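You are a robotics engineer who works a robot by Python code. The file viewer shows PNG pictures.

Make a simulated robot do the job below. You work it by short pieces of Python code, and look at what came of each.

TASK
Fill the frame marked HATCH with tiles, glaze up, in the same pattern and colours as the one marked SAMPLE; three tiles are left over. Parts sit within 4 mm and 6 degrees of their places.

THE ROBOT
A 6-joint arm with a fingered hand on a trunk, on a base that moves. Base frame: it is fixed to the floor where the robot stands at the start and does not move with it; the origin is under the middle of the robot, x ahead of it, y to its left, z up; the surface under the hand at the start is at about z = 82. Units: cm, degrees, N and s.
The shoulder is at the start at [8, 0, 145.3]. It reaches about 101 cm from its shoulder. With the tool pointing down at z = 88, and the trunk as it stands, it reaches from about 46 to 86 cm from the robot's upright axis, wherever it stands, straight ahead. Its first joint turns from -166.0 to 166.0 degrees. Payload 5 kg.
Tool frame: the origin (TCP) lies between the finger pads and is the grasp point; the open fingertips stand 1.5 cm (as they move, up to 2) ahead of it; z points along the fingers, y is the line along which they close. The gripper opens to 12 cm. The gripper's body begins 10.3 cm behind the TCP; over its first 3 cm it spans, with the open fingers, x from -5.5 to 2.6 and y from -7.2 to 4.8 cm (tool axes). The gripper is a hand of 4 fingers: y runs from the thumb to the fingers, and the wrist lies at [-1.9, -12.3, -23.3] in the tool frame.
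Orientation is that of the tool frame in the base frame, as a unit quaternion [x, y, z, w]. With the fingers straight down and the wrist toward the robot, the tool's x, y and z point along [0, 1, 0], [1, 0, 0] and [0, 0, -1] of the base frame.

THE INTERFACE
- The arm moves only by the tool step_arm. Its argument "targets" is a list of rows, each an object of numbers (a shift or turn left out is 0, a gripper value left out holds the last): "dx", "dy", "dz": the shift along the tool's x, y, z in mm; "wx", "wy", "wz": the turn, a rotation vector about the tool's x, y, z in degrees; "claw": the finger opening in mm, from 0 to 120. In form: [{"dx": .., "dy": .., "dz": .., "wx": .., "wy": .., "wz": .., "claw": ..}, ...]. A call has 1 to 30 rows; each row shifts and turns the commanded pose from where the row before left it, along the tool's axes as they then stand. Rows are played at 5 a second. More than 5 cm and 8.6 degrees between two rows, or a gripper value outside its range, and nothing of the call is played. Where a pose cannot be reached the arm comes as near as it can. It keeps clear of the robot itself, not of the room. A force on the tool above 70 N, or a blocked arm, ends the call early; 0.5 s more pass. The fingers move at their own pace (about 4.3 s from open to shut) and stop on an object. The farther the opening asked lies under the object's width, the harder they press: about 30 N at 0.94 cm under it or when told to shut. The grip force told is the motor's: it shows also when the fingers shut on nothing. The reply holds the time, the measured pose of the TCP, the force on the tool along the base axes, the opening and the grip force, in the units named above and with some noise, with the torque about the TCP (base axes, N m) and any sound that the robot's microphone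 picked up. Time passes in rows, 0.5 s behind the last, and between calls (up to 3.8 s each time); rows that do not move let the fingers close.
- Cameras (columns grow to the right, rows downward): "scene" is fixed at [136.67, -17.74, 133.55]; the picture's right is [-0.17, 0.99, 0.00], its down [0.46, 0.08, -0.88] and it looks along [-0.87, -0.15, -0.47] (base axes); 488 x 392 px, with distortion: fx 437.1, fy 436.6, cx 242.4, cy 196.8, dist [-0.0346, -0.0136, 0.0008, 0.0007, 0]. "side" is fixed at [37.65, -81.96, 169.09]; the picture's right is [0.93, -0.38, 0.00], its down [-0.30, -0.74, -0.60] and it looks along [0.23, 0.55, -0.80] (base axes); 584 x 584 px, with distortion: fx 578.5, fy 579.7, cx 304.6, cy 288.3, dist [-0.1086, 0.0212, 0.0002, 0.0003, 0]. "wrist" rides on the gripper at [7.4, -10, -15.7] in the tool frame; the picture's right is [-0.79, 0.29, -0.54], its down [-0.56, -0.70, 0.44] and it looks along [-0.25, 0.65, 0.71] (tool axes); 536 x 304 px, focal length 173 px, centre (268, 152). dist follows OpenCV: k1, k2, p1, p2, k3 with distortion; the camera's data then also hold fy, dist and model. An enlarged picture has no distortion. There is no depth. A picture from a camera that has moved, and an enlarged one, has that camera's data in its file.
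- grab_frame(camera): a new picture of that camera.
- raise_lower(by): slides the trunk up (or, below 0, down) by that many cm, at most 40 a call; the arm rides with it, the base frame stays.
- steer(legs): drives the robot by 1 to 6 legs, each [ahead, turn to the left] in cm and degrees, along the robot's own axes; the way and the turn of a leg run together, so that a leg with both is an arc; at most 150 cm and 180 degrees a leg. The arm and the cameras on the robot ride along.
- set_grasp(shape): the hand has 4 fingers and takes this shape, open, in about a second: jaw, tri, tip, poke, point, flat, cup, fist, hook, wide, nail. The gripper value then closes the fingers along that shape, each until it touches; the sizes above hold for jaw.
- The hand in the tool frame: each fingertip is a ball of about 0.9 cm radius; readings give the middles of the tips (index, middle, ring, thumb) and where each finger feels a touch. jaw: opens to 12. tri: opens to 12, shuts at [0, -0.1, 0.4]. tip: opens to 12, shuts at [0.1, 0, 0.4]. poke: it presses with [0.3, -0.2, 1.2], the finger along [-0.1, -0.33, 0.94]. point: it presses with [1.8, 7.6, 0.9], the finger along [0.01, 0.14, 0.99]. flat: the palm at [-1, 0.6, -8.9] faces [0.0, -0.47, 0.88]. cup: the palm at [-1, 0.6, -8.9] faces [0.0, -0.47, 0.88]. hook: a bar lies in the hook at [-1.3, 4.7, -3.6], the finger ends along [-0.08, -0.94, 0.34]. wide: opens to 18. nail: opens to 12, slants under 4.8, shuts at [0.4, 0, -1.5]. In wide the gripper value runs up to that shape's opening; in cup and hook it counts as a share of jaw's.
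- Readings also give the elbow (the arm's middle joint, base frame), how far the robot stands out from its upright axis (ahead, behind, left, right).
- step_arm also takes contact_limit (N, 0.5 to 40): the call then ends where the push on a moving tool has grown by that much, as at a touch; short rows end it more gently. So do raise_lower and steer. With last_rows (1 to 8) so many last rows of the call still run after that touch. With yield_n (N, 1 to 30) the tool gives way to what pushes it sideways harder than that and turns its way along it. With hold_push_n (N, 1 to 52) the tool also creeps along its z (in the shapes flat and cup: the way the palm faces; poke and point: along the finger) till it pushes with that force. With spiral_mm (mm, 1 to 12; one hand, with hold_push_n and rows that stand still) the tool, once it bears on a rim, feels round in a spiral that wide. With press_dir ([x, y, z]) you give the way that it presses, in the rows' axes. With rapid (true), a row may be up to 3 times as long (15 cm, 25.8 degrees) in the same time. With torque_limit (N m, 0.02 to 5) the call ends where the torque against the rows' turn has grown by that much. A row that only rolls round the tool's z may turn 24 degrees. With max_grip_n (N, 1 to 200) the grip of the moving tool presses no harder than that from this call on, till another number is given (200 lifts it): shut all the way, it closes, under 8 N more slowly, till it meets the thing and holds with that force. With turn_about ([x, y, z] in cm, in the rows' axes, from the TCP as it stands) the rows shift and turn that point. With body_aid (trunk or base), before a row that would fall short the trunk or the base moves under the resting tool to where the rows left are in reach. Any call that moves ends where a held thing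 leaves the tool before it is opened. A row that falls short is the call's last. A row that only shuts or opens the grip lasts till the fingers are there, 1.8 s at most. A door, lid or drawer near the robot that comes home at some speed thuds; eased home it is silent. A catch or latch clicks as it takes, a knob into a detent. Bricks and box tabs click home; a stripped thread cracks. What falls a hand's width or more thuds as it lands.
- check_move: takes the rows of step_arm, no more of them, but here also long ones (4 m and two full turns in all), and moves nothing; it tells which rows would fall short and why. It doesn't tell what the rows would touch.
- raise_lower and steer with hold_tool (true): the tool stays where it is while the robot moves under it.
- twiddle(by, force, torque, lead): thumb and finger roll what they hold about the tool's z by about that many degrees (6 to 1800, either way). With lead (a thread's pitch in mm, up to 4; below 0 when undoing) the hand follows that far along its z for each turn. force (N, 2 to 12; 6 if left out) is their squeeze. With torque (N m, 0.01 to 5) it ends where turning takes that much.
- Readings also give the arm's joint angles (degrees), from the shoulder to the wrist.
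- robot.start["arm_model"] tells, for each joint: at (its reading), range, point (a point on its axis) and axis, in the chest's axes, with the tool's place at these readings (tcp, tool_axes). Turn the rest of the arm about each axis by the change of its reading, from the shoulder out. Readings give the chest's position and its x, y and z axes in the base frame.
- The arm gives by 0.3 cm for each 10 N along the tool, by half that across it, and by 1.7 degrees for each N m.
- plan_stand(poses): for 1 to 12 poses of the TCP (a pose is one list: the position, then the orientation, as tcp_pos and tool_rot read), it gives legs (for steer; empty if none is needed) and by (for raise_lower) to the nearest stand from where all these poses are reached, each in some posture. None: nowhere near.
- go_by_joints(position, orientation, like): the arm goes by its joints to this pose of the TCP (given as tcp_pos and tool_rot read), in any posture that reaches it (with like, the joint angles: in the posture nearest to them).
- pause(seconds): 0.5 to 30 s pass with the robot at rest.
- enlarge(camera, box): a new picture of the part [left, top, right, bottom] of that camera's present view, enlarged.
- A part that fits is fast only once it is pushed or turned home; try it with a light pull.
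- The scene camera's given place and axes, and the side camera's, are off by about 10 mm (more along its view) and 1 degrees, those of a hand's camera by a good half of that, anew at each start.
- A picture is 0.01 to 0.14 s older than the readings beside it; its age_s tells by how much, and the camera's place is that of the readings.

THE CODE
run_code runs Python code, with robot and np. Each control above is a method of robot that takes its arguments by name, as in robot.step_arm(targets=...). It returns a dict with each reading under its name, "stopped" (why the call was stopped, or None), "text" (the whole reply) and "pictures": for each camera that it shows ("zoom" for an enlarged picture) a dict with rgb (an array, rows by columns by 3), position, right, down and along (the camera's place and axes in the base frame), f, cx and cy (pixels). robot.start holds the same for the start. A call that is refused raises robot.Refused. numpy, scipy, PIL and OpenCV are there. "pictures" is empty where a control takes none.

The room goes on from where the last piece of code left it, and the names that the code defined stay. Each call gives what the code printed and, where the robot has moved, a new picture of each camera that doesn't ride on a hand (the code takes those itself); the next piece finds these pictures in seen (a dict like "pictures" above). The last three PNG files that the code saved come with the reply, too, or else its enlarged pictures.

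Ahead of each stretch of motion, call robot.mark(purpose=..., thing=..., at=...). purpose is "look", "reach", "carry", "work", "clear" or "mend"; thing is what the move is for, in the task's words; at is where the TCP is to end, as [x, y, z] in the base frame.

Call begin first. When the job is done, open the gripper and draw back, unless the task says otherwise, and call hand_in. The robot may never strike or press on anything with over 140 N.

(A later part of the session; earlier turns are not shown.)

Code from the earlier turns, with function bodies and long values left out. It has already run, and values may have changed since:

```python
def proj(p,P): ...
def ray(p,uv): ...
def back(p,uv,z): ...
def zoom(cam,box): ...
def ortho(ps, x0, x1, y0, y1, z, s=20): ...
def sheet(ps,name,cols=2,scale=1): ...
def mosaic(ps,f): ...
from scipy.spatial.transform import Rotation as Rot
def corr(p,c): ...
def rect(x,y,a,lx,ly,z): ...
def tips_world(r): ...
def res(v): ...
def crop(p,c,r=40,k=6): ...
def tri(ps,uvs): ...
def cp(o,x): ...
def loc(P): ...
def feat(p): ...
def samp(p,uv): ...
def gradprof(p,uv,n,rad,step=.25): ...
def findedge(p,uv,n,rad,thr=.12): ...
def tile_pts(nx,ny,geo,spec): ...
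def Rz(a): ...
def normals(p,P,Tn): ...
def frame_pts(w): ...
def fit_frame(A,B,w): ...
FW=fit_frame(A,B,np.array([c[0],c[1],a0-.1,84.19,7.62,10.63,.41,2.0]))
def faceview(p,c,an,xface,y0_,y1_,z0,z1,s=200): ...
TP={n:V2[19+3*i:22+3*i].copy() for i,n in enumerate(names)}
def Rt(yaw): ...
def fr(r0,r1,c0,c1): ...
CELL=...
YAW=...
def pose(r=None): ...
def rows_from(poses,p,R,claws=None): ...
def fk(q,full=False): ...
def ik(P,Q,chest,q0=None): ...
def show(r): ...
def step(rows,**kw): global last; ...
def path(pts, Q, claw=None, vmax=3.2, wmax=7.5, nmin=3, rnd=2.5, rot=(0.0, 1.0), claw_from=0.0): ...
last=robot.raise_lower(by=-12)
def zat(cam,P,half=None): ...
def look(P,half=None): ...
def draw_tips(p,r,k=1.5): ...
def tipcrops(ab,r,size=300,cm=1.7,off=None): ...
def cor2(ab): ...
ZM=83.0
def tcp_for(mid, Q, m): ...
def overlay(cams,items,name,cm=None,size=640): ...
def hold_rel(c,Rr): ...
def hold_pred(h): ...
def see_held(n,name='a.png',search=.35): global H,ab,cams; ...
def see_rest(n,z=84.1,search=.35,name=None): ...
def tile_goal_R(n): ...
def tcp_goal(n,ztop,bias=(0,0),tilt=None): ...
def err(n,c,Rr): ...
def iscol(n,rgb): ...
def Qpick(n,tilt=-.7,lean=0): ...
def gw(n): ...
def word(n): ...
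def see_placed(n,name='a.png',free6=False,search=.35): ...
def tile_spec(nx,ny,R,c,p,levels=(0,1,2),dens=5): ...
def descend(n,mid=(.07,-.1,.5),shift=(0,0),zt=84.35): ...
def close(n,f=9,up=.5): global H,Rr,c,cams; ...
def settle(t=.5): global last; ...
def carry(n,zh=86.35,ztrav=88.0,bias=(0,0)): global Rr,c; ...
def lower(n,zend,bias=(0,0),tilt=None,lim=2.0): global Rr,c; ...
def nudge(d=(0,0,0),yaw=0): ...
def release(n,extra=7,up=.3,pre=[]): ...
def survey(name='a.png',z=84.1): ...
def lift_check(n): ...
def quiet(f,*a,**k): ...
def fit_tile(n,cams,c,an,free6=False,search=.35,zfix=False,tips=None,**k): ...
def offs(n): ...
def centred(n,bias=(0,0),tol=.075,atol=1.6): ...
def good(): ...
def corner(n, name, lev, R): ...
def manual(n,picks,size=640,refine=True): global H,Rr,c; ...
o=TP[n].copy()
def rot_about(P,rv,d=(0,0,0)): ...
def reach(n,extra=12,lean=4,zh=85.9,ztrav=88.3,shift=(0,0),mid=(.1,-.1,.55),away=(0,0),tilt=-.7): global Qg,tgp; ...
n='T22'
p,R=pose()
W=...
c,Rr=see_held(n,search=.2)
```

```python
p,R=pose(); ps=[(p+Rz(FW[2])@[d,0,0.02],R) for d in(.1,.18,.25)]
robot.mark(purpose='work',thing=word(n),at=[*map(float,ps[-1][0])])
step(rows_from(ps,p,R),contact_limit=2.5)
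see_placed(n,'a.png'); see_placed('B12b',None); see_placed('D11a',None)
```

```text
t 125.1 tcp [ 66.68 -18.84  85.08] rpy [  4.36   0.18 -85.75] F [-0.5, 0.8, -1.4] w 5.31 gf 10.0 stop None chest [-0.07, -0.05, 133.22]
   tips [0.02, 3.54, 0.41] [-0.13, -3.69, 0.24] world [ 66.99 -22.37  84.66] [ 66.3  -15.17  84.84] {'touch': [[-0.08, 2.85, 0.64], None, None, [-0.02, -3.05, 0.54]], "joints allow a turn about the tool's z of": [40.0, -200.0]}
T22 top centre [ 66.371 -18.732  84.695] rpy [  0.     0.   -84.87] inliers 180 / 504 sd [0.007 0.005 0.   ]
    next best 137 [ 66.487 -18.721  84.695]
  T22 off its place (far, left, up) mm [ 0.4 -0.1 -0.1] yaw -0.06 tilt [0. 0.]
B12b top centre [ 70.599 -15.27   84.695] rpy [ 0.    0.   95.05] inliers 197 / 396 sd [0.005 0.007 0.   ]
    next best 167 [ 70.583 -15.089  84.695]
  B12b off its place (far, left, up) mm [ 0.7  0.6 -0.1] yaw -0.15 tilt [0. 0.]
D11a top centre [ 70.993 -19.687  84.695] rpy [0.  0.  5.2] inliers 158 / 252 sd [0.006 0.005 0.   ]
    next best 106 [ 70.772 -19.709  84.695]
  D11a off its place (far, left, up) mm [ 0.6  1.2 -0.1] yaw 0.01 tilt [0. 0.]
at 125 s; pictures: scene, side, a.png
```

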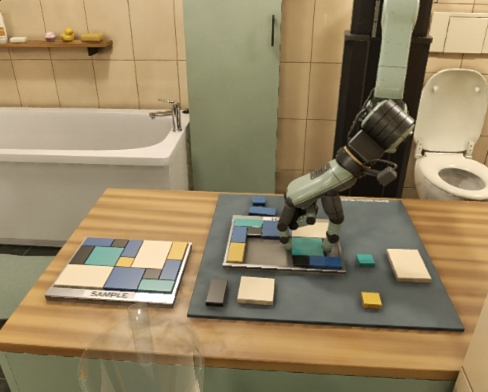

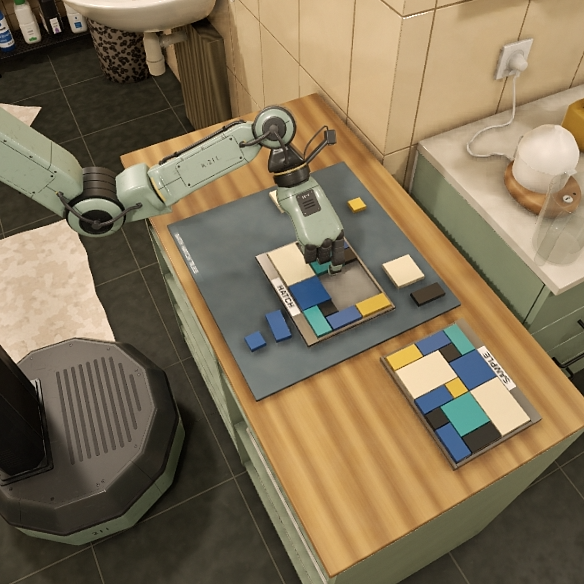

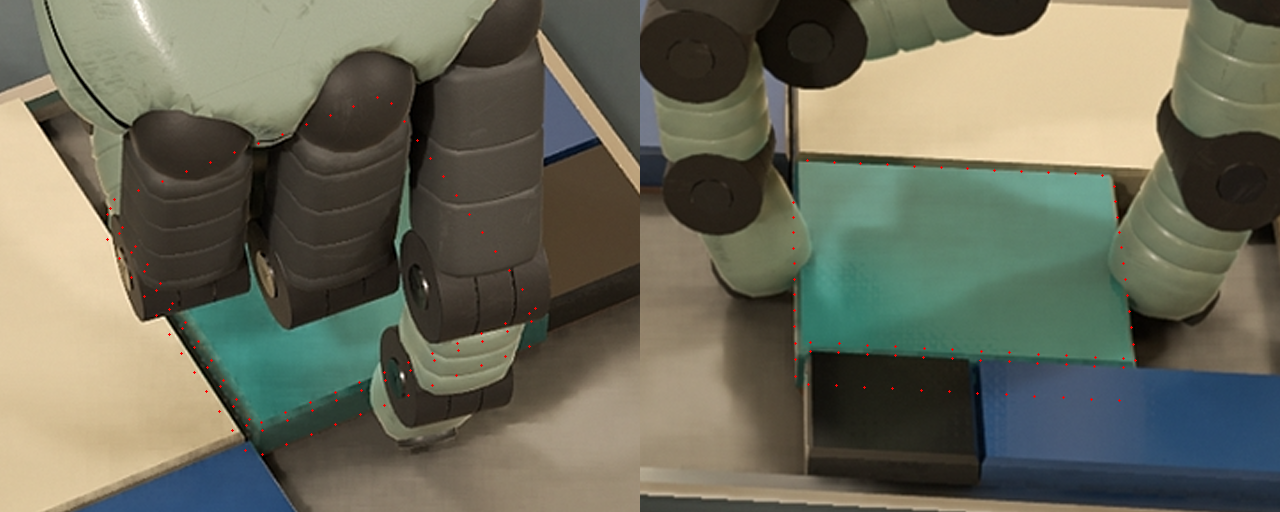

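```python
release(n,extra=5,up=0)
n='D12'; see_rest(n); reach(n,extra=10,mid=(.0,-.15,.5))
see_placed('T22','c.png',free6=True); o=TP[n].copy(); see_rest(n); print(TP[n]-o)
```

```text
t 126.8 tcp [ 66.71 -18.83  85.09] rpy [  4.36   0.18 -85.75] F [0.1, 0.3, -0.6] w 6.34 gf 0.0 stop None chest [-0.06, -0.05, 133.22]
   tips [-0.07, 4.1, 0.42] [-0.01, -4.22, 0.3] world [ 66.98 -22.92  84.65] [ 66.41 -14.62  84.8 ] {'mean force': [-0.29, -0.24, -0.26], "joints allow a turn about the tool's z of": [40.0, -200.0]}
T22 top centre [ 66.496 -18.725  84.695] rpy [  0.     0.   -84.78] inliers 153 / 504 sd [0.007 0.005 0.   ]
    next best 145 [ 66.623 -18.713  84.695]
  T22 off its place (far, left, up) mm [ 1.7 -0.1 -0.1] yaw 0.03 tilt [0. 0.]
D12 top centre [ 81.402 -33.1    84.1  ] rpy [0.   0.   4.47] inliers 222 / 360 sd [0.005 0.004 0.   ]
    next best 193 [ 81.533 -33.09   84.1  ]
would fall short: row 18, 20 (row 18: the arm is stretched; short by 0.4 cm and 1.0 degrees; the last pose is in reach with the trunk moved by -5.0 cm; with body_aid the robot looks for a place from which the rows are in reach)
fingertips at the last pose, as now bent (base frame): [[85.6, -32.8, 85.3], [81.2, -34.6, 91.3], [81.0, -36.9, 92.1], [77.4, -33.4, 85.4]]
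Traceback (most recent call last):
  File "code59", line 3, in <module>
    n='D12'; see_rest(n); reach(n,extra=10,mid=(.0,-.15,.5))
                          ~~~~~^^^^^^^^^^^^^^^^^^^^^^^^^^^^^
  File "code55", line 10, in reach
    if not ck.startswith('every'): print(ck); raise RuntimeError('short')
                                              ^^^^^^^^^^^^^^^^^^^^^^^^^^^
RuntimeError: short
at 127 s; pictures: scene, side, b.png
```

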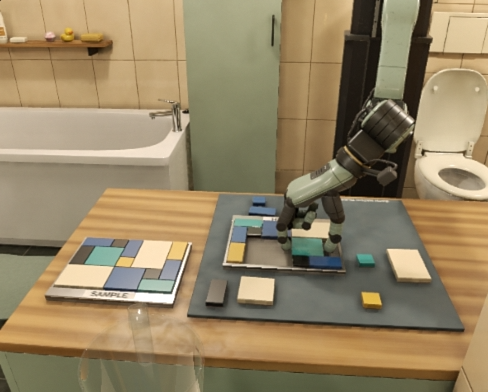

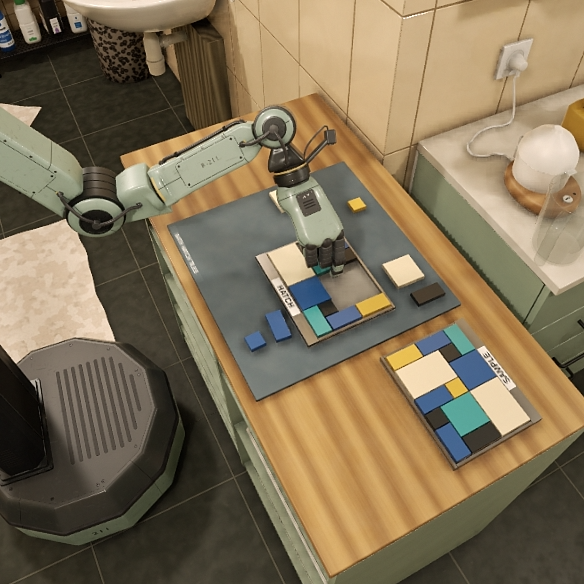

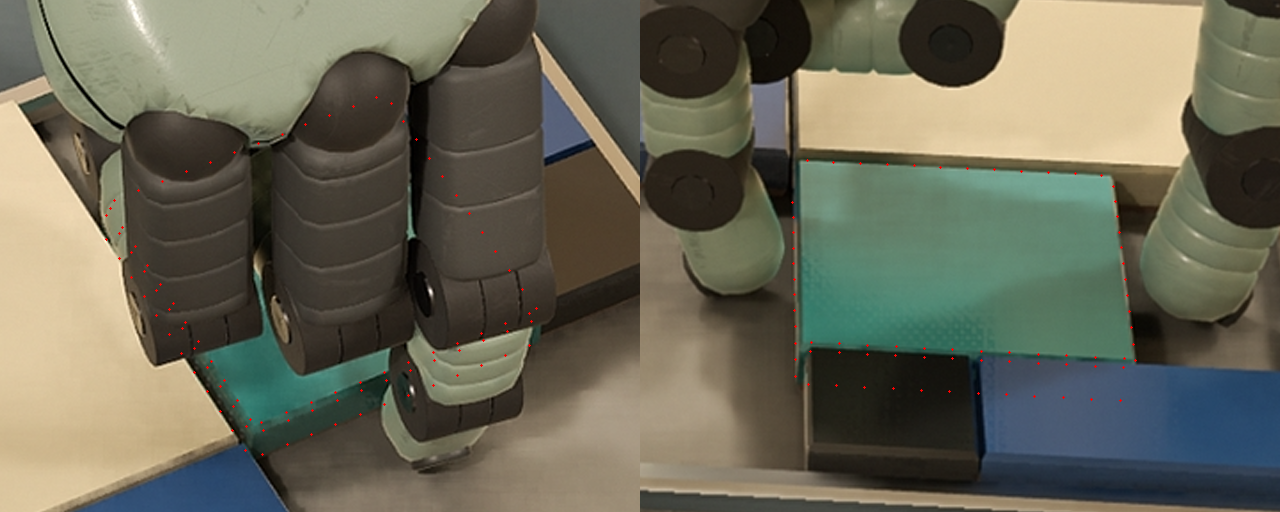

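```python
YAW['Y11']=(0,0)
def Ql(yaw,lean): return Rt(yaw)@Rot.from_euler('y',lean,degrees=True).as_matrix()
for dz in(-12,-17,-19):
    ch=np.array([0,0,145.25+dz]); print(dz)
    for nm,P,Q in[('D12',[*TP['D12'][:2],84.3],Ql(4.5,3)),('D12pl',[*fr(*CELL['D12']),88],Ql(5,3)),('B12c',[*TP['B12c'][:2],88.3],Ql(-90,4)),('B12c',[*TP['B12c'][:2],84.3],Ql(-90,4)),('C23',[*TP['C23'][:2],88.3],Ql(-83,5)),('C23pl',[*fr(*CELL['C23']),88],Ql(-85,5))]:
        q,e=ik(np.array(P),Q,ch); print('  ',nm,np.round(q[[0,1,3,4,5,6]]).astype(int),round(e,1),np.round(fk(q,True)[2][3]+ch).astype(int))
```

```text
-12
   D12 [ 31  64  12  30 -49 -49] 0.8 [ 41 -20 119]
   D12pl [ 22  21 100  18 -88 -21] 0.0 [25 -7 97]
   B12c [  22   16  109  -33 -103   55] 0.0 [22 -6 95]
   B12c [ 22  14 105 -33 -98  59] 0.0 [20 -5 95]
   C23 [ -12   29   87  -40 -110   80] 0.0 [ 31   5 100]
   C23pl [ 16  32  81 -33 -94  63] 0.0 [ 32  -7 101]
-17
   D12 [ 31  63  23  27 -59 -43] 0.0 [ 41 -20 113]
   D12pl [ 22  25 104  18 -95 -19] 0.0 [27 -8 93]
   B12c [  22   20  113  -35 -110   51] 0.0 [24 -7 91]
   B12c [  22   17  110  -34 -104   54] 0.0 [22 -6 90]
   C23 [ -12   32   91  -42 -115   76] 0.0 [32  5 96]
   C23pl [ 16  35  85 -33 -99  59] 0.0 [34 -7 97]
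-19
   D12 [ 31  62  30  25 -64 -40] 0.0 [ 40 -20 110]
   D12pl [ 22  26 105  18 -98 -18] 0.0 [28 -8 92]
   B12c [  22   22  114  -35 -112   49] 0.0 [25 -7 90]
   B12c [  22   18  111  -34 -107   52] 0.0 [23 -6 89]
   C23 [ -12   34   92  -43 -117   74] 0.0 [33  5 94]
   C23pl [  16   36   87  -33 -102   58] 0.0 [34 -7 96]
at 127 s; pictures: none, as the robot has not moved
```

```python
n='D12'; Qg=Qpick(n,lean=3); mid=(0,-.15,.5); tgp=tcp_for([*TP[n][:2],ZM+1.0],Qg,mid)
robot.mark(purpose='reach',thing=word(n),at=[*map(float,tgp)])
p,R=pose()
rows=path([[p[0],p[1],88.8],[*tgp[:2],92.6]],Qg,claw=gw(n)+11,rot=(.1,1),claw_from=.1,rnd=2.2,vmax=3.8)
print(robot.check_move(targets=rows)['text'][:40])
step(rows); last=robot.raise_lower(by=-6.5); show(last); settle()
ab=look(pose()[0]-[0,0,1]); sheet([draw_tips(p,last,1.1) for p in cor2(ab)],'a.png'); sheet(tipcrops(ab,last),'b.png',cols=4)
see_placed('T22',None); o=TP[n].copy(); see_rest(n); print(TP[n]-o); TP[n]=o
```

```text
every row is in reach
fingertips at the 
t 131.2 tcp [ 81.36 -33.23  92.62] rpy [ 3.22 -0.77  4.36] F [0.6, 0.7, 0.1] w 6.82 gf 0.0 stop None chest [-0.06, -0.09, 133.21]
   tips [-0.05, 4.36, 0.48] [0.02, -4.45, 0.28] world [ 85.72 -32.92  92.2 ] [ 76.92 -33.53  92.28] {"joints allow a turn about the tool's z of": [80.0, 0.0]}
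t 132.6 tcp [ 81.59 -33.22  85.95] rpy [ 3.06 -0.6   4.28] F [0.2, -0.1, 0.9] w 6.82 gf 0.0 stop None chest [-0.04, -0.01, 126.87]
   tips [-0.05, 4.36, 0.48] [0.02, -4.45, 0.28] world [ 85.94 -32.92  85.51] [ 77.15 -33.52  85.62] {}
t 133.1 tcp [ 81.37 -33.25  86.01] rpy [ 3.06 -0.6   4.28] F [-0.7, 1.0, 0.8] w 6.82 gf 0.1 stop None chest [-0.02, -0.01, 126.88]
   tips [-0.05, 4.36, 0.48] [0.02, -4.45, 0.28] world [ 85.72 -32.95  85.57] [ 76.93 -33.55  85.68] {'mean force': [0.37, -0.2, -0.42]}
T22 top centre [ 66.495 -18.726  84.695] rpy [  0.     0.   -84.79] inliers 354 / 504 sd [0.003 0.003 0.   ]
    next best 269 [ 66.615 -18.715  84.695]
  T22 off its place (far, left, up) mm [ 1.7 -0.1 -0.1] yaw 0.01 tilt [0. 0.]
D12 top centre [ 81.402 -33.096  84.1  ] rpy [0.   0.   4.53] inliers 220 / 360 sd [0.006 0.003 0.   ]
    next best 195 [ 81.239 -33.109  84.1  ]
[0.    0.005 0.056]
at 133 s; pictures: scene, side, a.png, b.png
```

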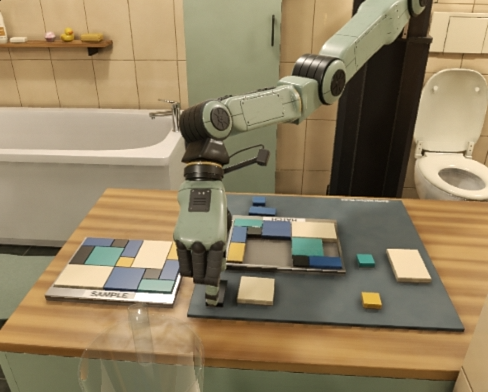

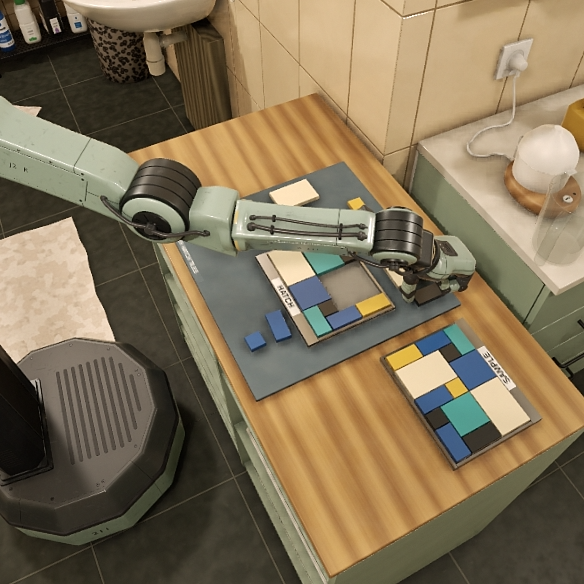

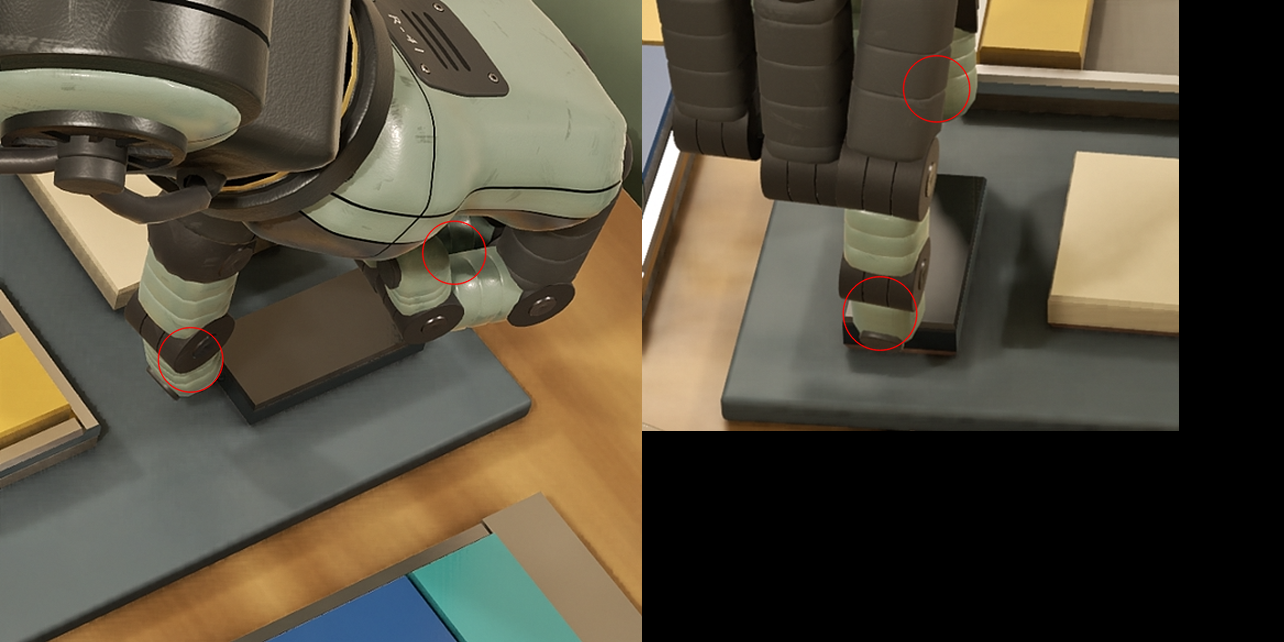

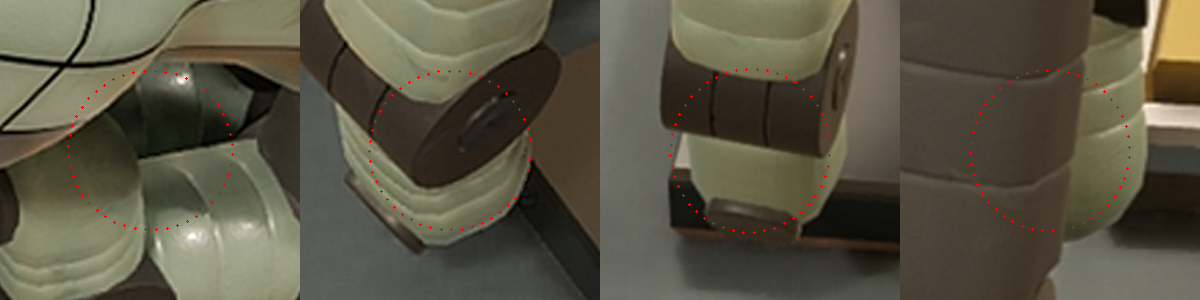

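```python
descend(n,mid=mid,shift=(-.12,-.08),zt=84.4); close(n,f=9,up=.3)
if good() and last['touch'][0][2]+last['touch'][3][2]<1.48: carry(n,zh=86.6)
```

```text
t 135.5 tcp [ 81.68 -33.14  84.39] rpy [ 3.06 -0.6   4.28] F [0.3, -0.7, 1.3] w 6.89 gf 0.1 stop stopped in row 10: the force on the tool changed by as much as was asked; the commanded pose now lies on the row's line, as far along as the tool got chest [-0.02, -0.01, 126.87]
   tips [-0.05, 4.36, 0.48] [0.02, -4.45, 0.28] world [ 86.03 -32.84  83.95] [ 77.24 -33.44  84.06] {'touch': [None, None, None, [-0.75, -4.93, 1.39]], "joints allow a turn about the tool's z of": [80.0, 0.0], 'stopped in row 10': "the force on the tool changed by as much as was asked; the commanded pose now lies on the row's line, as far along as the tool got"}
t 137.2 tcp [ 81.78 -33.18  84.38] rpy [ 3.06 -0.6   4.28] F [-2.0, 0.5, 1.7] w 5.28 gf 9.3 stop None chest [-0.03, -0.01, 126.88]
   tips [-0.01, 3.46, 0.53] [0.0, -3.67, 0.37] world [ 85.23 -32.9   83.89] [ 78.12 -33.43  83.97] {'mean force': [-0.96, -0.15, 0.59], 'touch': [[-0.04, 2.9, 0.59], None, None, [0.01, -3.04, 0.59]], "joints allow a turn about the tool's z of": [80.0, 0.0]}
D12 top centre [ 81.432 -33.078  84.1  ] rpy [0.   0.   4.28] inliers 196 / 360 sd [0.007 0.003 0.   ]
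    next best 178 [ 81.296 -33.089  84.1  ]
  in hand [ 0.102 -0.294  0.403]
t 140.2 tcp [ 65.97 -14.43  86.83] rpy [ 2.63 -0.86  5.57] F [0.0, 0.1, -0.6] w 5.29 gf 9.0 stop None chest [0.01, -0.03, 126.88]
   tips [0.01, 3.66, 0.49] [-0.15, -3.68, 0.32] world [ 69.62 -14.04  86.4 ] [ 62.33 -14.92  86.45] {'touch': [[-0.06, 2.96, 0.63], None, None, [-0.05, -2.96, 0.51]], "joints allow a turn about the tool's z of": [90.0, -70.0]}
t 140.7 tcp [ 65.96 -14.44  86.84] rpy [ 2.97 -0.71  5.5 ] F [0.1, -0.7, -1.6] w 5.29 gf 9.6 stop None chest [-0.0, -0.02, 126.88]
   tips [0.01, 3.66, 0.49] [-0.15, -3.68, 0.32] world [ 69.61 -14.05  86.4 ] [ 62.31 -14.92  86.47] {'mean force': [0.56, -0.13, -0.31], 'touch': [[0.01, 2.85, 0.6], None, None, [-0.06, -3.03, 0.49]]}
D12 top centre [ 65.861 -14.388  86.529] rpy [-0.9   0.04  5.93] inliers 208 / 360 sd [0.011 0.007 0.01 ]
    next best 195 [ 65.996 -14.38   86.54 ]
  in hand [ 0.034 -0.049  0.433]
  D12 off its place (far, left, up) mm [-0.7 -1.4 18.3] yaw 0.74 tilt [ 0.  -0.9]
at 141 s; pictures: scene, side, a.png
```

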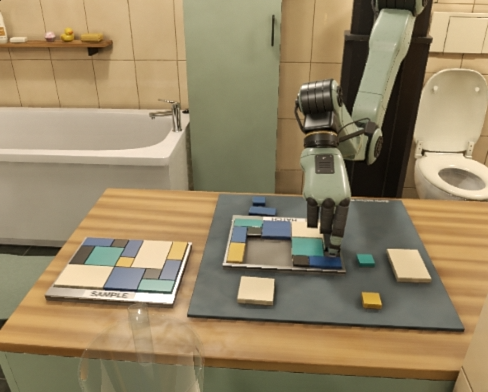

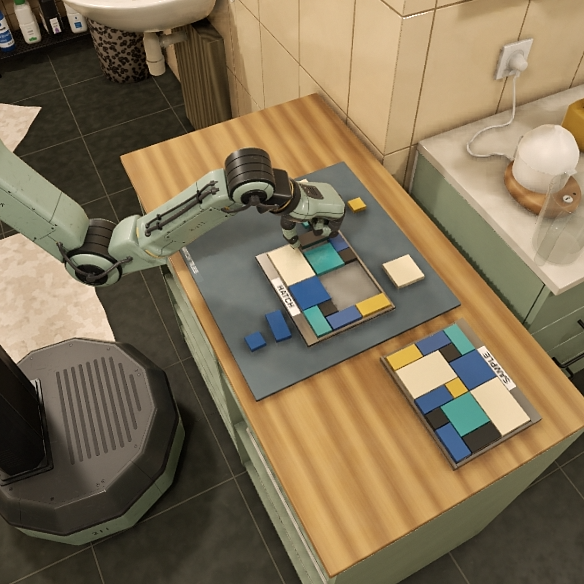

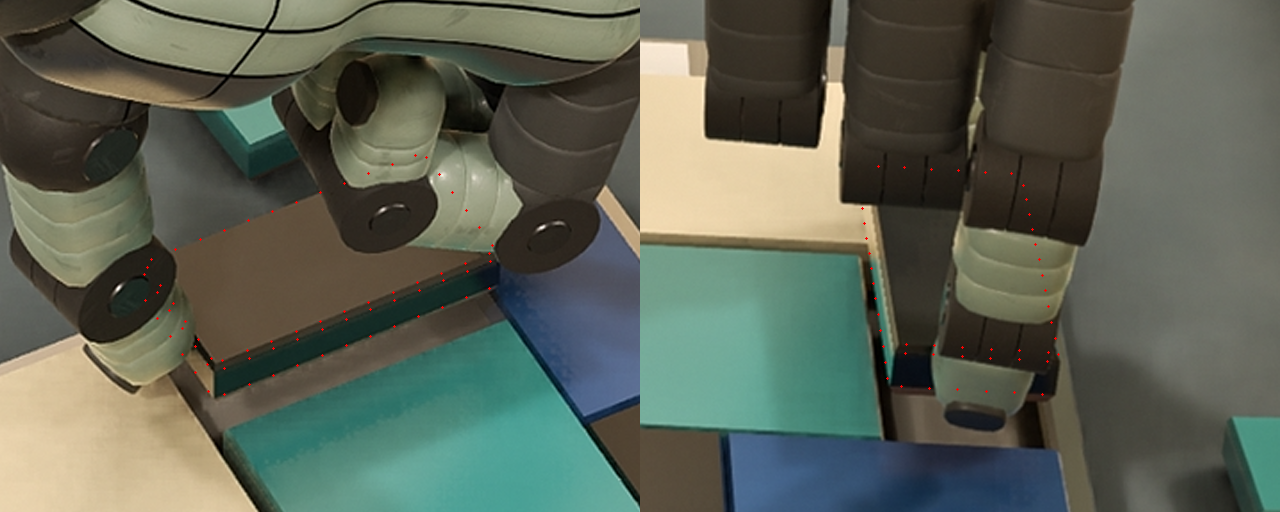

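```python
lower(n,85.76,bias=(.035,-.02))
```

```text
t 142.5 tcp [ 66.09 -14.07  85.9 ] rpy [ 3.62 -0.72  4.84] F [-0.5, 0.0, 0.0] w 5.29 gf 8.7 stop stopped in row 5: the force on the tool changed by as much as was asked; the commanded pose now lies on the row's line, as far along as the tool got chest [-0.02, -0.01, 126.88]
   tips [0.02, 3.59, 0.55] [0.04, -3.79, 0.33] world [ 69.67 -13.71  85.4 ] [ 62.31 -14.33  85.53] {'touch': [[0.05, 2.92, 0.55], None, None, [0.02, -3.11, 0.7]], "joints allow a turn about the tool's z of": [90.0, -70.0], 'stopped in row 5': "the force on the tool changed by as much as was asked; the commanded pose now lies on the row's line, as far along as the tool got"}
D12 top centre [ 66.019 -14.146  85.782] rpy [ 0.09 -0.48  4.43] inliers 201 / 360 sd [0.019 0.007 0.012]
    next best 196 [ 66.263 -14.127  85.782]
  in hand [-0.089 -0.03   0.233]
  D12 off its place (far, left, up) mm [ 1.1  0.9 10.8] yaw -0.76 tilt [-0.5  0.1]
at 142 s; pictures: scene, side, a.png
```

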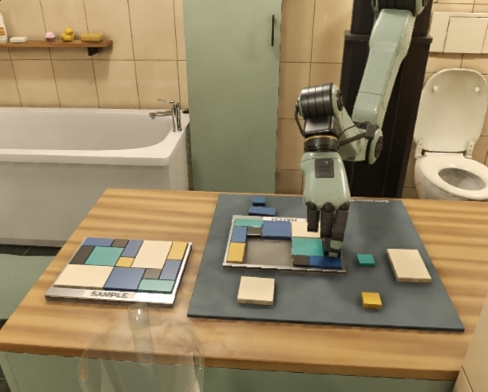

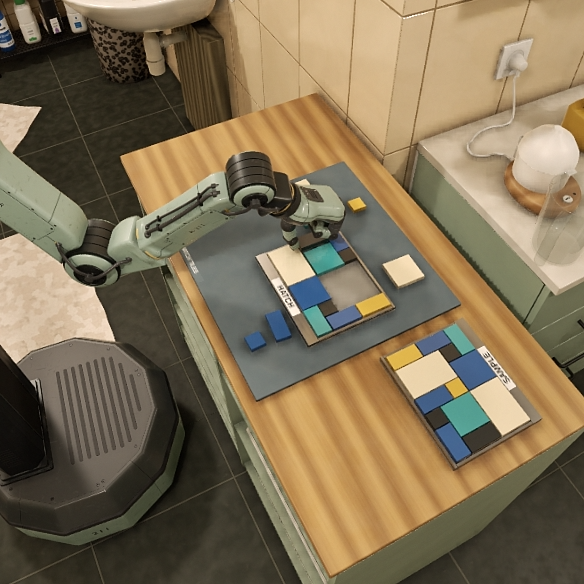

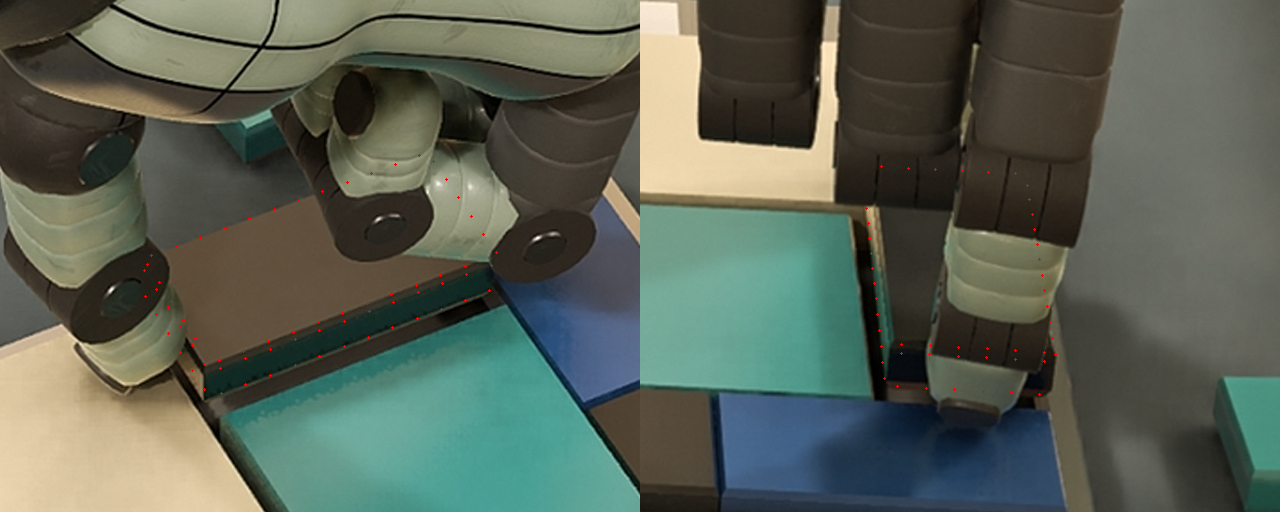

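```python
manual(n,[('NR',2,(205,399)),('NR',0,(208,367)),('FR',2,(492,292)),('FR',2,(887,380)),('FL',2,(1048,389)),('FR',0,(894,343))],refine=False)
```

```text
res [ 0.1  1.   0.1 -1.  -0.6 -0.4 -1.3  1.1  1.4  0.2 -0.5 -1.1 -0.1  0.6]
  D12 off its place (far, left, up) mm [-0.8  0.1 11.4] yaw 1.1 tilt [ 2.  -0.3]
at 142 s; pictures: a.png
```

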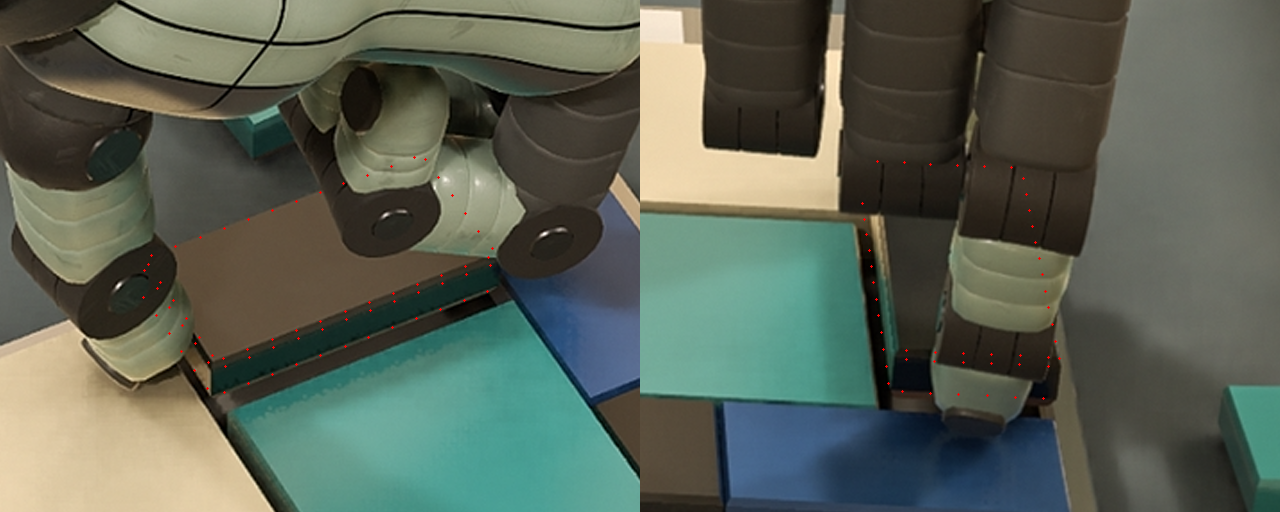

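```python
release(n,extra=4,up=0,pre=nudge((.07,-.06,.05))+[{}])
```

```text
t 144.2 tcp [ 66.14 -14.33  86.09] rpy [ 3.62 -0.72  4.84] F [-0.1, -0.8, 0.3] w 6.31 gf 0.1 stop None chest [-0.01, -0.01, 126.88]
   tips [0.09, 4.04, 0.43] [0.02, -4.23, 0.41] world [ 70.16 -13.87  85.72] [ 61.93 -14.64  85.63] {'mean force': [-0.29, -0.11, -0.07], "joints allow a turn about the tool's z of": [90.0, -70.0]}
D12 top centre [ 65.929 -14.259  84.695] rpy [0.   0.   4.69] inliers 152 / 360 sd [0.008 0.005 0.   ]
    next best 146 [ 65.811 -14.268  84.695]
  D12 off its place (far, left, up) mm [ 0.1 -0.1 -0.1] yaw -0.51 tilt [0. 0.]
at 144 s; pictures: scene, side, b.png
```

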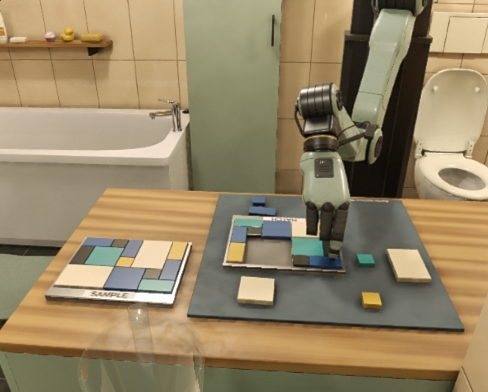

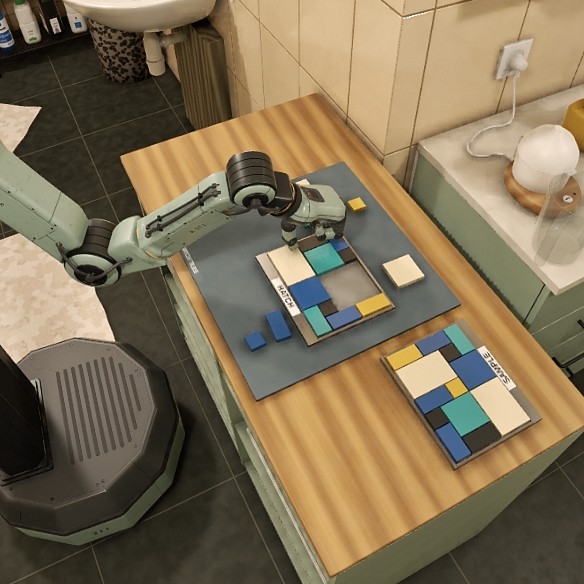

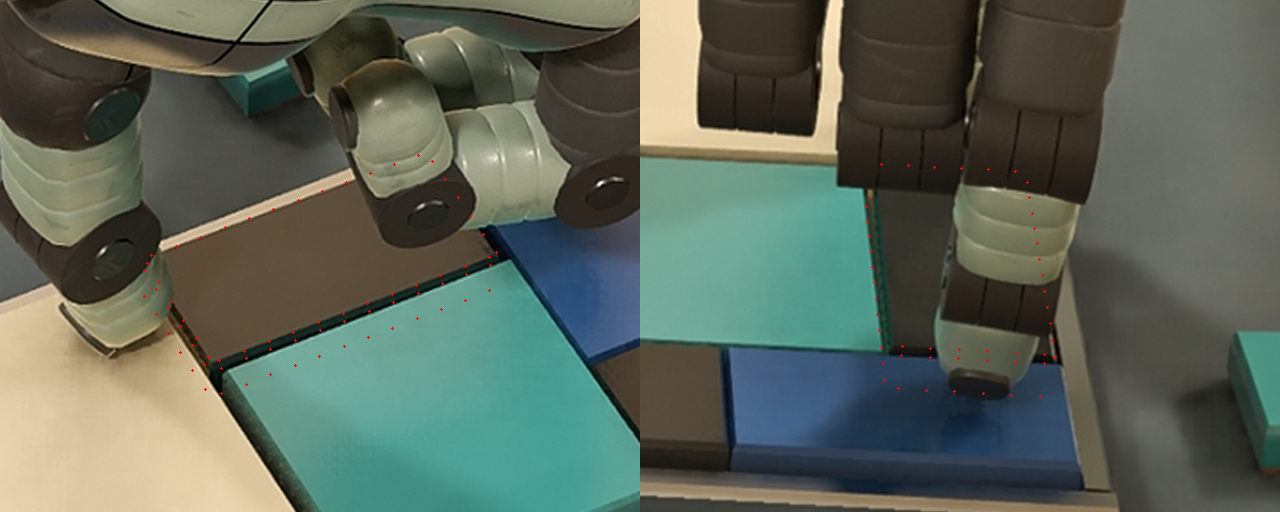

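```python
n='B12c'; see_rest(n); mid=(0,-.15,.5); reach(n,extra=10,mid=mid,lean=3,ztrav=87.9)
see_placed('D12','c.png',free6=True); o=TP[n].copy(); see_rest(n); print(TP[n]-o); TP[n]=o
```

```text
B12c top centre [ 53.289 -29.272  84.1  ] rpy [0.   0.   0.04] inliers 307 / 360 sd [0.003 0.005 0.   ]
    next best 263 [ 53.289 -29.433  84.1  ]
t 149.0 tcp [ 53.34 -29.4   85.77] rpy [  2.75  -0.35 -89.89] F [0.0, 0.5, 0.0] w 6.76 gf 0.2 stop None chest [-0.01, -0.01, 126.88]
   tips [0.0, 4.28, 0.46] [0.03, -4.54, 0.33] world [ 53.37 -33.68  85.34] [ 53.38 -24.86  85.41] {"joints allow a turn about the tool's z of": [10.0, -130.0]}
t 149.5 tcp [ 53.31 -29.39  85.77] rpy [  2.75  -0.35 -89.89] F [-0.4, 0.6, 0.0] w 6.76 gf 0.1 stop None chest [-0.01, -0.01, 126.88]
   tips [0.0, 4.28, 0.46] [0.03, -4.54, 0.33] world [ 53.34 -33.67  85.34] [ 53.35 -24.85  85.41] {'mean force': [-0.14, 0.49, 0.1]}
D12 top centre [ 65.93  -14.254  84.691] rpy [ 0.17 -0.    4.64] inliers 253 / 360 sd [0.005 0.005 0.006]
    next best 224 [ 65.796 -14.255  84.67 ]
  D12 off its place (far, left, up) mm [ 0.1 -0.1 -0.1] yaw -0.55 tilt [-0.   0.2]
B12c top centre [ 53.295 -29.266  84.1  ] rpy [ 0.    0.   -0.07] inliers 57 / 360 sd [0.012 0.012 0.   ]
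    next best 51 [ 53.056 -29.229  84.1  ]
[ 0.007  0.006 -0.106]
at 150 s; pictures: scene, side, a.png, b.png, c.png
```

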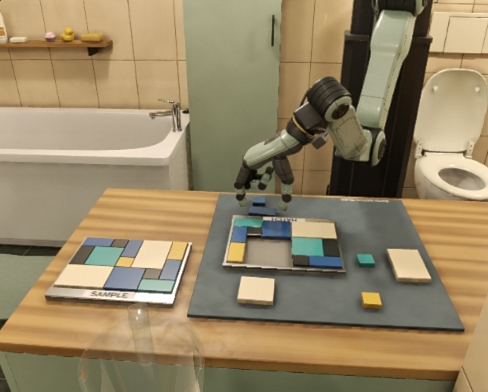

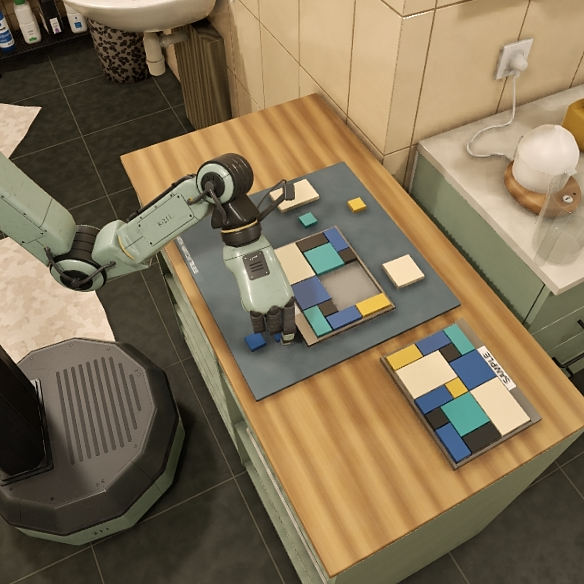

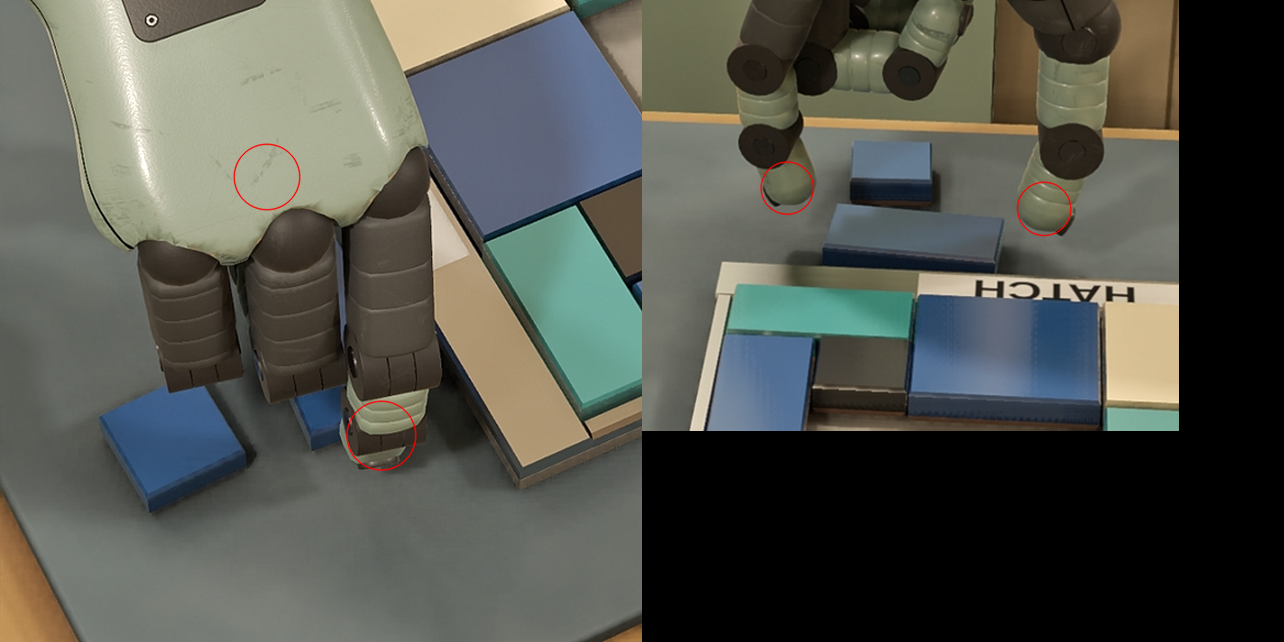

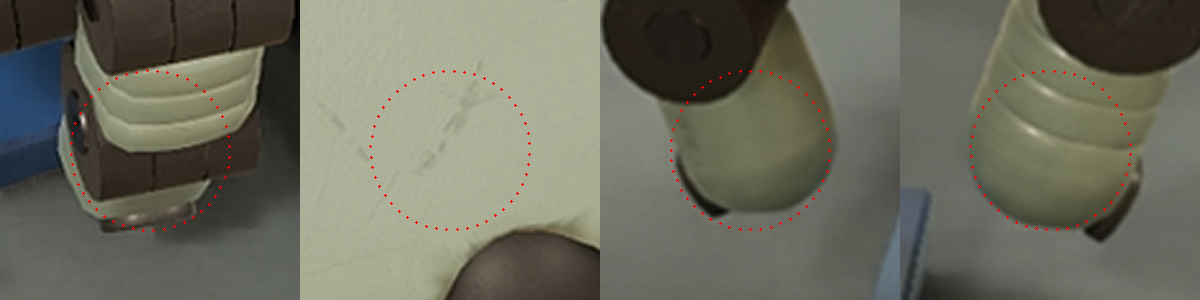

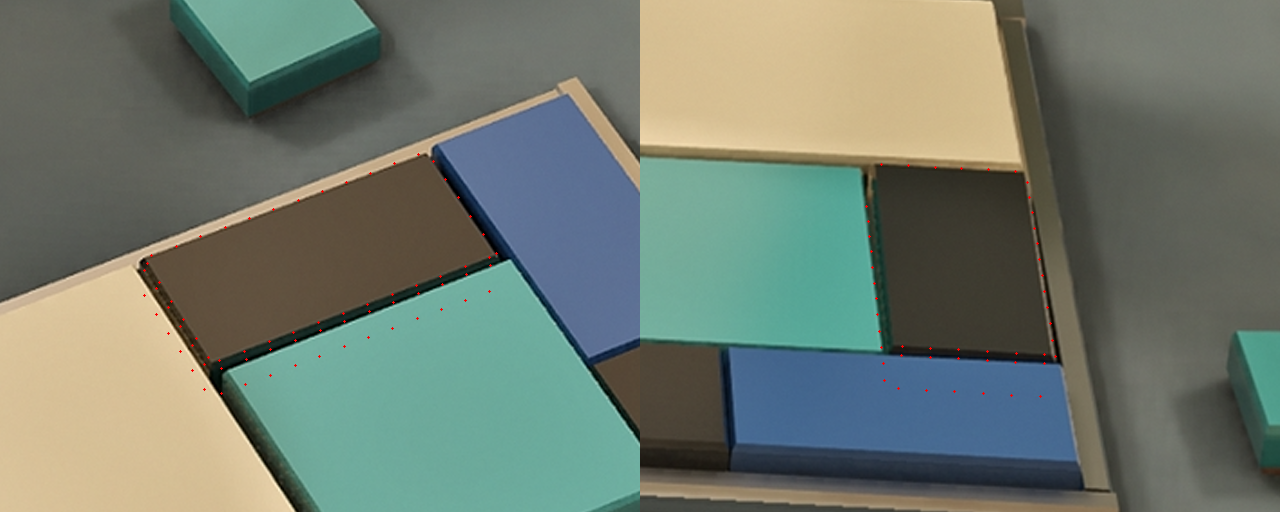

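```python
descend(n,mid=mid,shift=(.08,-.05),zt=84.38); close(n,f=9,up=.3)
if good() and last['touch'][0][2]+last['touch'][3][2]<1.48: carry(n,zh=86.35,ztrav=87.7,bias=(0,-.15))
```

```text
t 151.6 tcp [ 53.32 -29.37  84.25] rpy [  3.32  -0.69 -90.02] F [-0.6, 1.1, 1.2] w 6.76 gf 0.1 stop stopped in row 8: the force on the tool changed by as much as was asked; the commanded pose now lies on the row's line, as far along as the tool got chest [-0.02, -0.01, 126.88]
   tips [0.0, 4.28, 0.46] [0.03, -4.54, 0.33] world [ 53.35 -33.66  83.84] [ 53.37 -24.83  83.87] {'touch': [None, None, None, [-0.75, -4.75, 1.43]], "joints allow a turn about the tool's z of": [20.0, -140.0], 'stopped in row 8': "the force on the tool changed by as much as was asked; the commanded pose now lies on the row's line, as far along as the tool got"}
t 153.2 tcp [ 53.32 -29.36  84.29] rpy [  3.32  -0.8  -90.02] F [0.8, 0.4, 0.5] w 5.22 gf 9.4 stop None chest [-0.03, 0.0, 126.88]
   tips [0.03, 3.41, 0.44] [-0.03, -3.81, 0.28] world [ 53.37 -32.78  83.9 ] [ 53.31 -25.55  83.96] {'mean force': [-0.13, 0.19, 1.4], 'touch': [[0.05, 2.87, 0.6], None, None, [-0.01, -3.02, 0.59]], "joints allow a turn about the tool's z of": [20.0, -140.0]}
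B12c top centre [ 53.156 -29.362  84.1  ] rpy [0.   0.   4.39] inliers 20 / 360 sd [0.025 0.018 0.   ]
    next best 19 [ 53.41  -29.348  84.1  ]
  in hand [-0.132 -0.003  0.303]
t 157.9 tcp [ 69.95 -22.99  86.68] rpy [ 3.48 -0.59  0.63] F [-0.2, 0.1, -0.6] w 5.22 gf 8.6 stop None chest [-0.01, -0.02, 126.88]
   tips [-0.04, 3.35, 0.51] [-0.03, -3.82, 0.43] world [ 73.3  -22.96  86.2 ] [ 66.13 -23.04  86.21] {'touch': [[0.06, 2.84, 0.65], None, None, [-0.04, -3.09, 0.54]], "joints allow a turn about the tool's z of": [110.0, -80.0]}
t 158.4 tcp [ 69.94 -22.97  86.68] rpy [ 3.48 -0.59  0.63] F [0.3, 0.6, -0.5] w 5.22 gf 8.9 stop None chest [-0.0, -0.02, 126.88]
   tips [-0.04, 3.35, 0.51] [-0.03, -3.82, 0.43] world [ 73.29 -22.94  86.2 ] [ 66.12 -23.02  86.21] {'mean force': [-0.12, -0.19, -0.45], 'touch': [[-0.06, 2.81, 0.71], None, None, [-0.02, -3.09, 0.54]]}
B12c top centre [ 69.635 -23.027  86.305] rpy [ 0.23 -0.03 90.87] inliers 175 / 360 sd [0.012 0.005 0.009]
    next best 162 [ 69.76  -23.022  86.294]
  in hand [-0.084 -0.26   0.489]
  B12c off its place (far, left, up) mm [-0.9 -0.8 16. ] yaw -4.33 tilt [-0.   0.2]
at 158 s; pictures: scene, side, a.png
```

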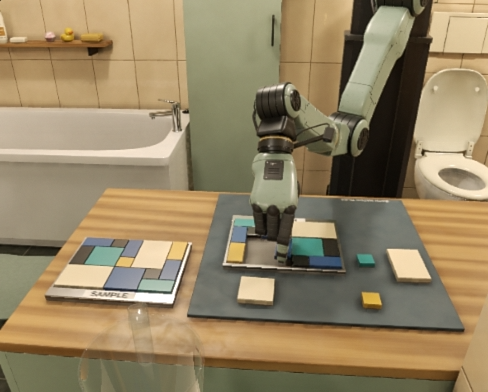

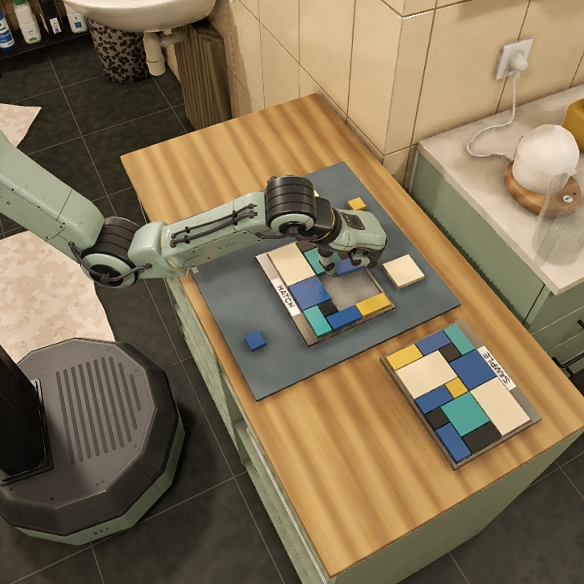

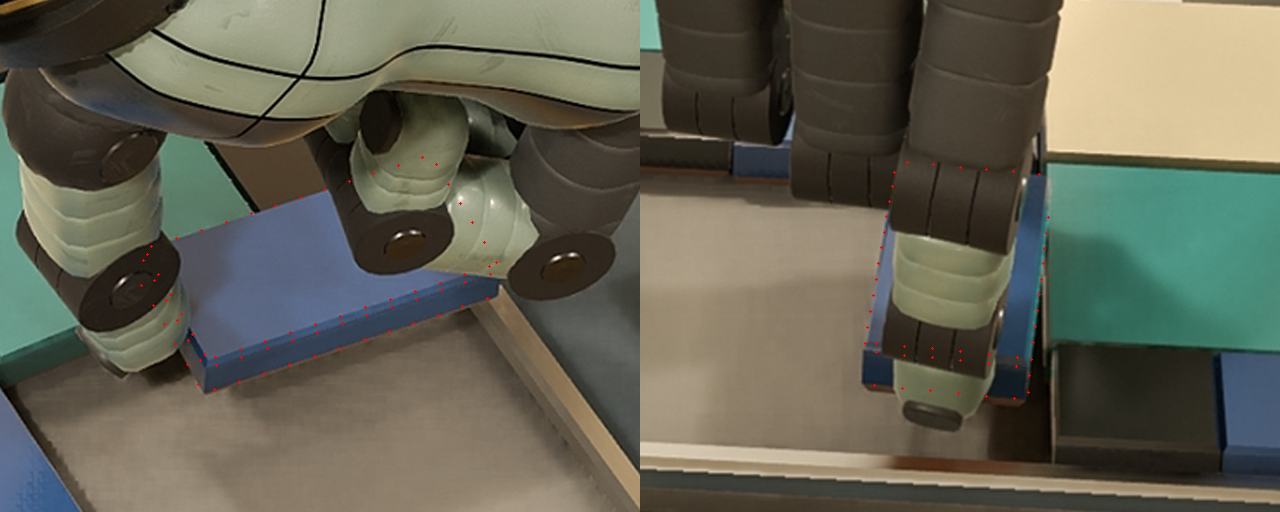

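```python
p,R=pose()
W=[(86.2,-.1),(85.95,-.1),(85.7,-.08),(85.48,-.03),(85.32,.03),(85.22,.06),(85.18,.06)]
step(rows_from([tcp_goal(n,z,(.04,b)) for z,b in W],p,R),contact_limit=2.0)
c,Rr=see_held(n,search=.2); err(n,c,Rr)
```

```text
t 160.0 tcp [ 69.84 -22.92  85.46] rpy [ 3.29 -0.87  5.  ] F [0.2, -0.9, 0.3] w 5.22 gf 9.0 stop None chest [-0.01, -0.02, 126.88]
   tips [-0.04, 3.35, 0.51] [-0.03, -3.82, 0.43] world [ 73.19 -22.64  85.  ] [ 66.04 -23.26  84.97] {'touch': [[-0.04, 2.78, 0.72], None, None, [-0.04, -3.04, 0.61]], "joints allow a turn about the tool's z of": [120.0, -80.0]}
B12c top centre [ 69.65 -22.81  85.15] rpy [ 0.02  0.21 95.07] inliers 160 / 360 sd [0.02  0.01  0.016]
    next best 158 [ 69.621 -22.873  85.245]
  in hand [ 0.097 -0.136  0.435]
  B12c off its place (far, left, up) mm [-0.6  1.3  4.5] yaw -0.13 tilt [0.2 0. ]
at 160 s; pictures: scene, side, a.png
```

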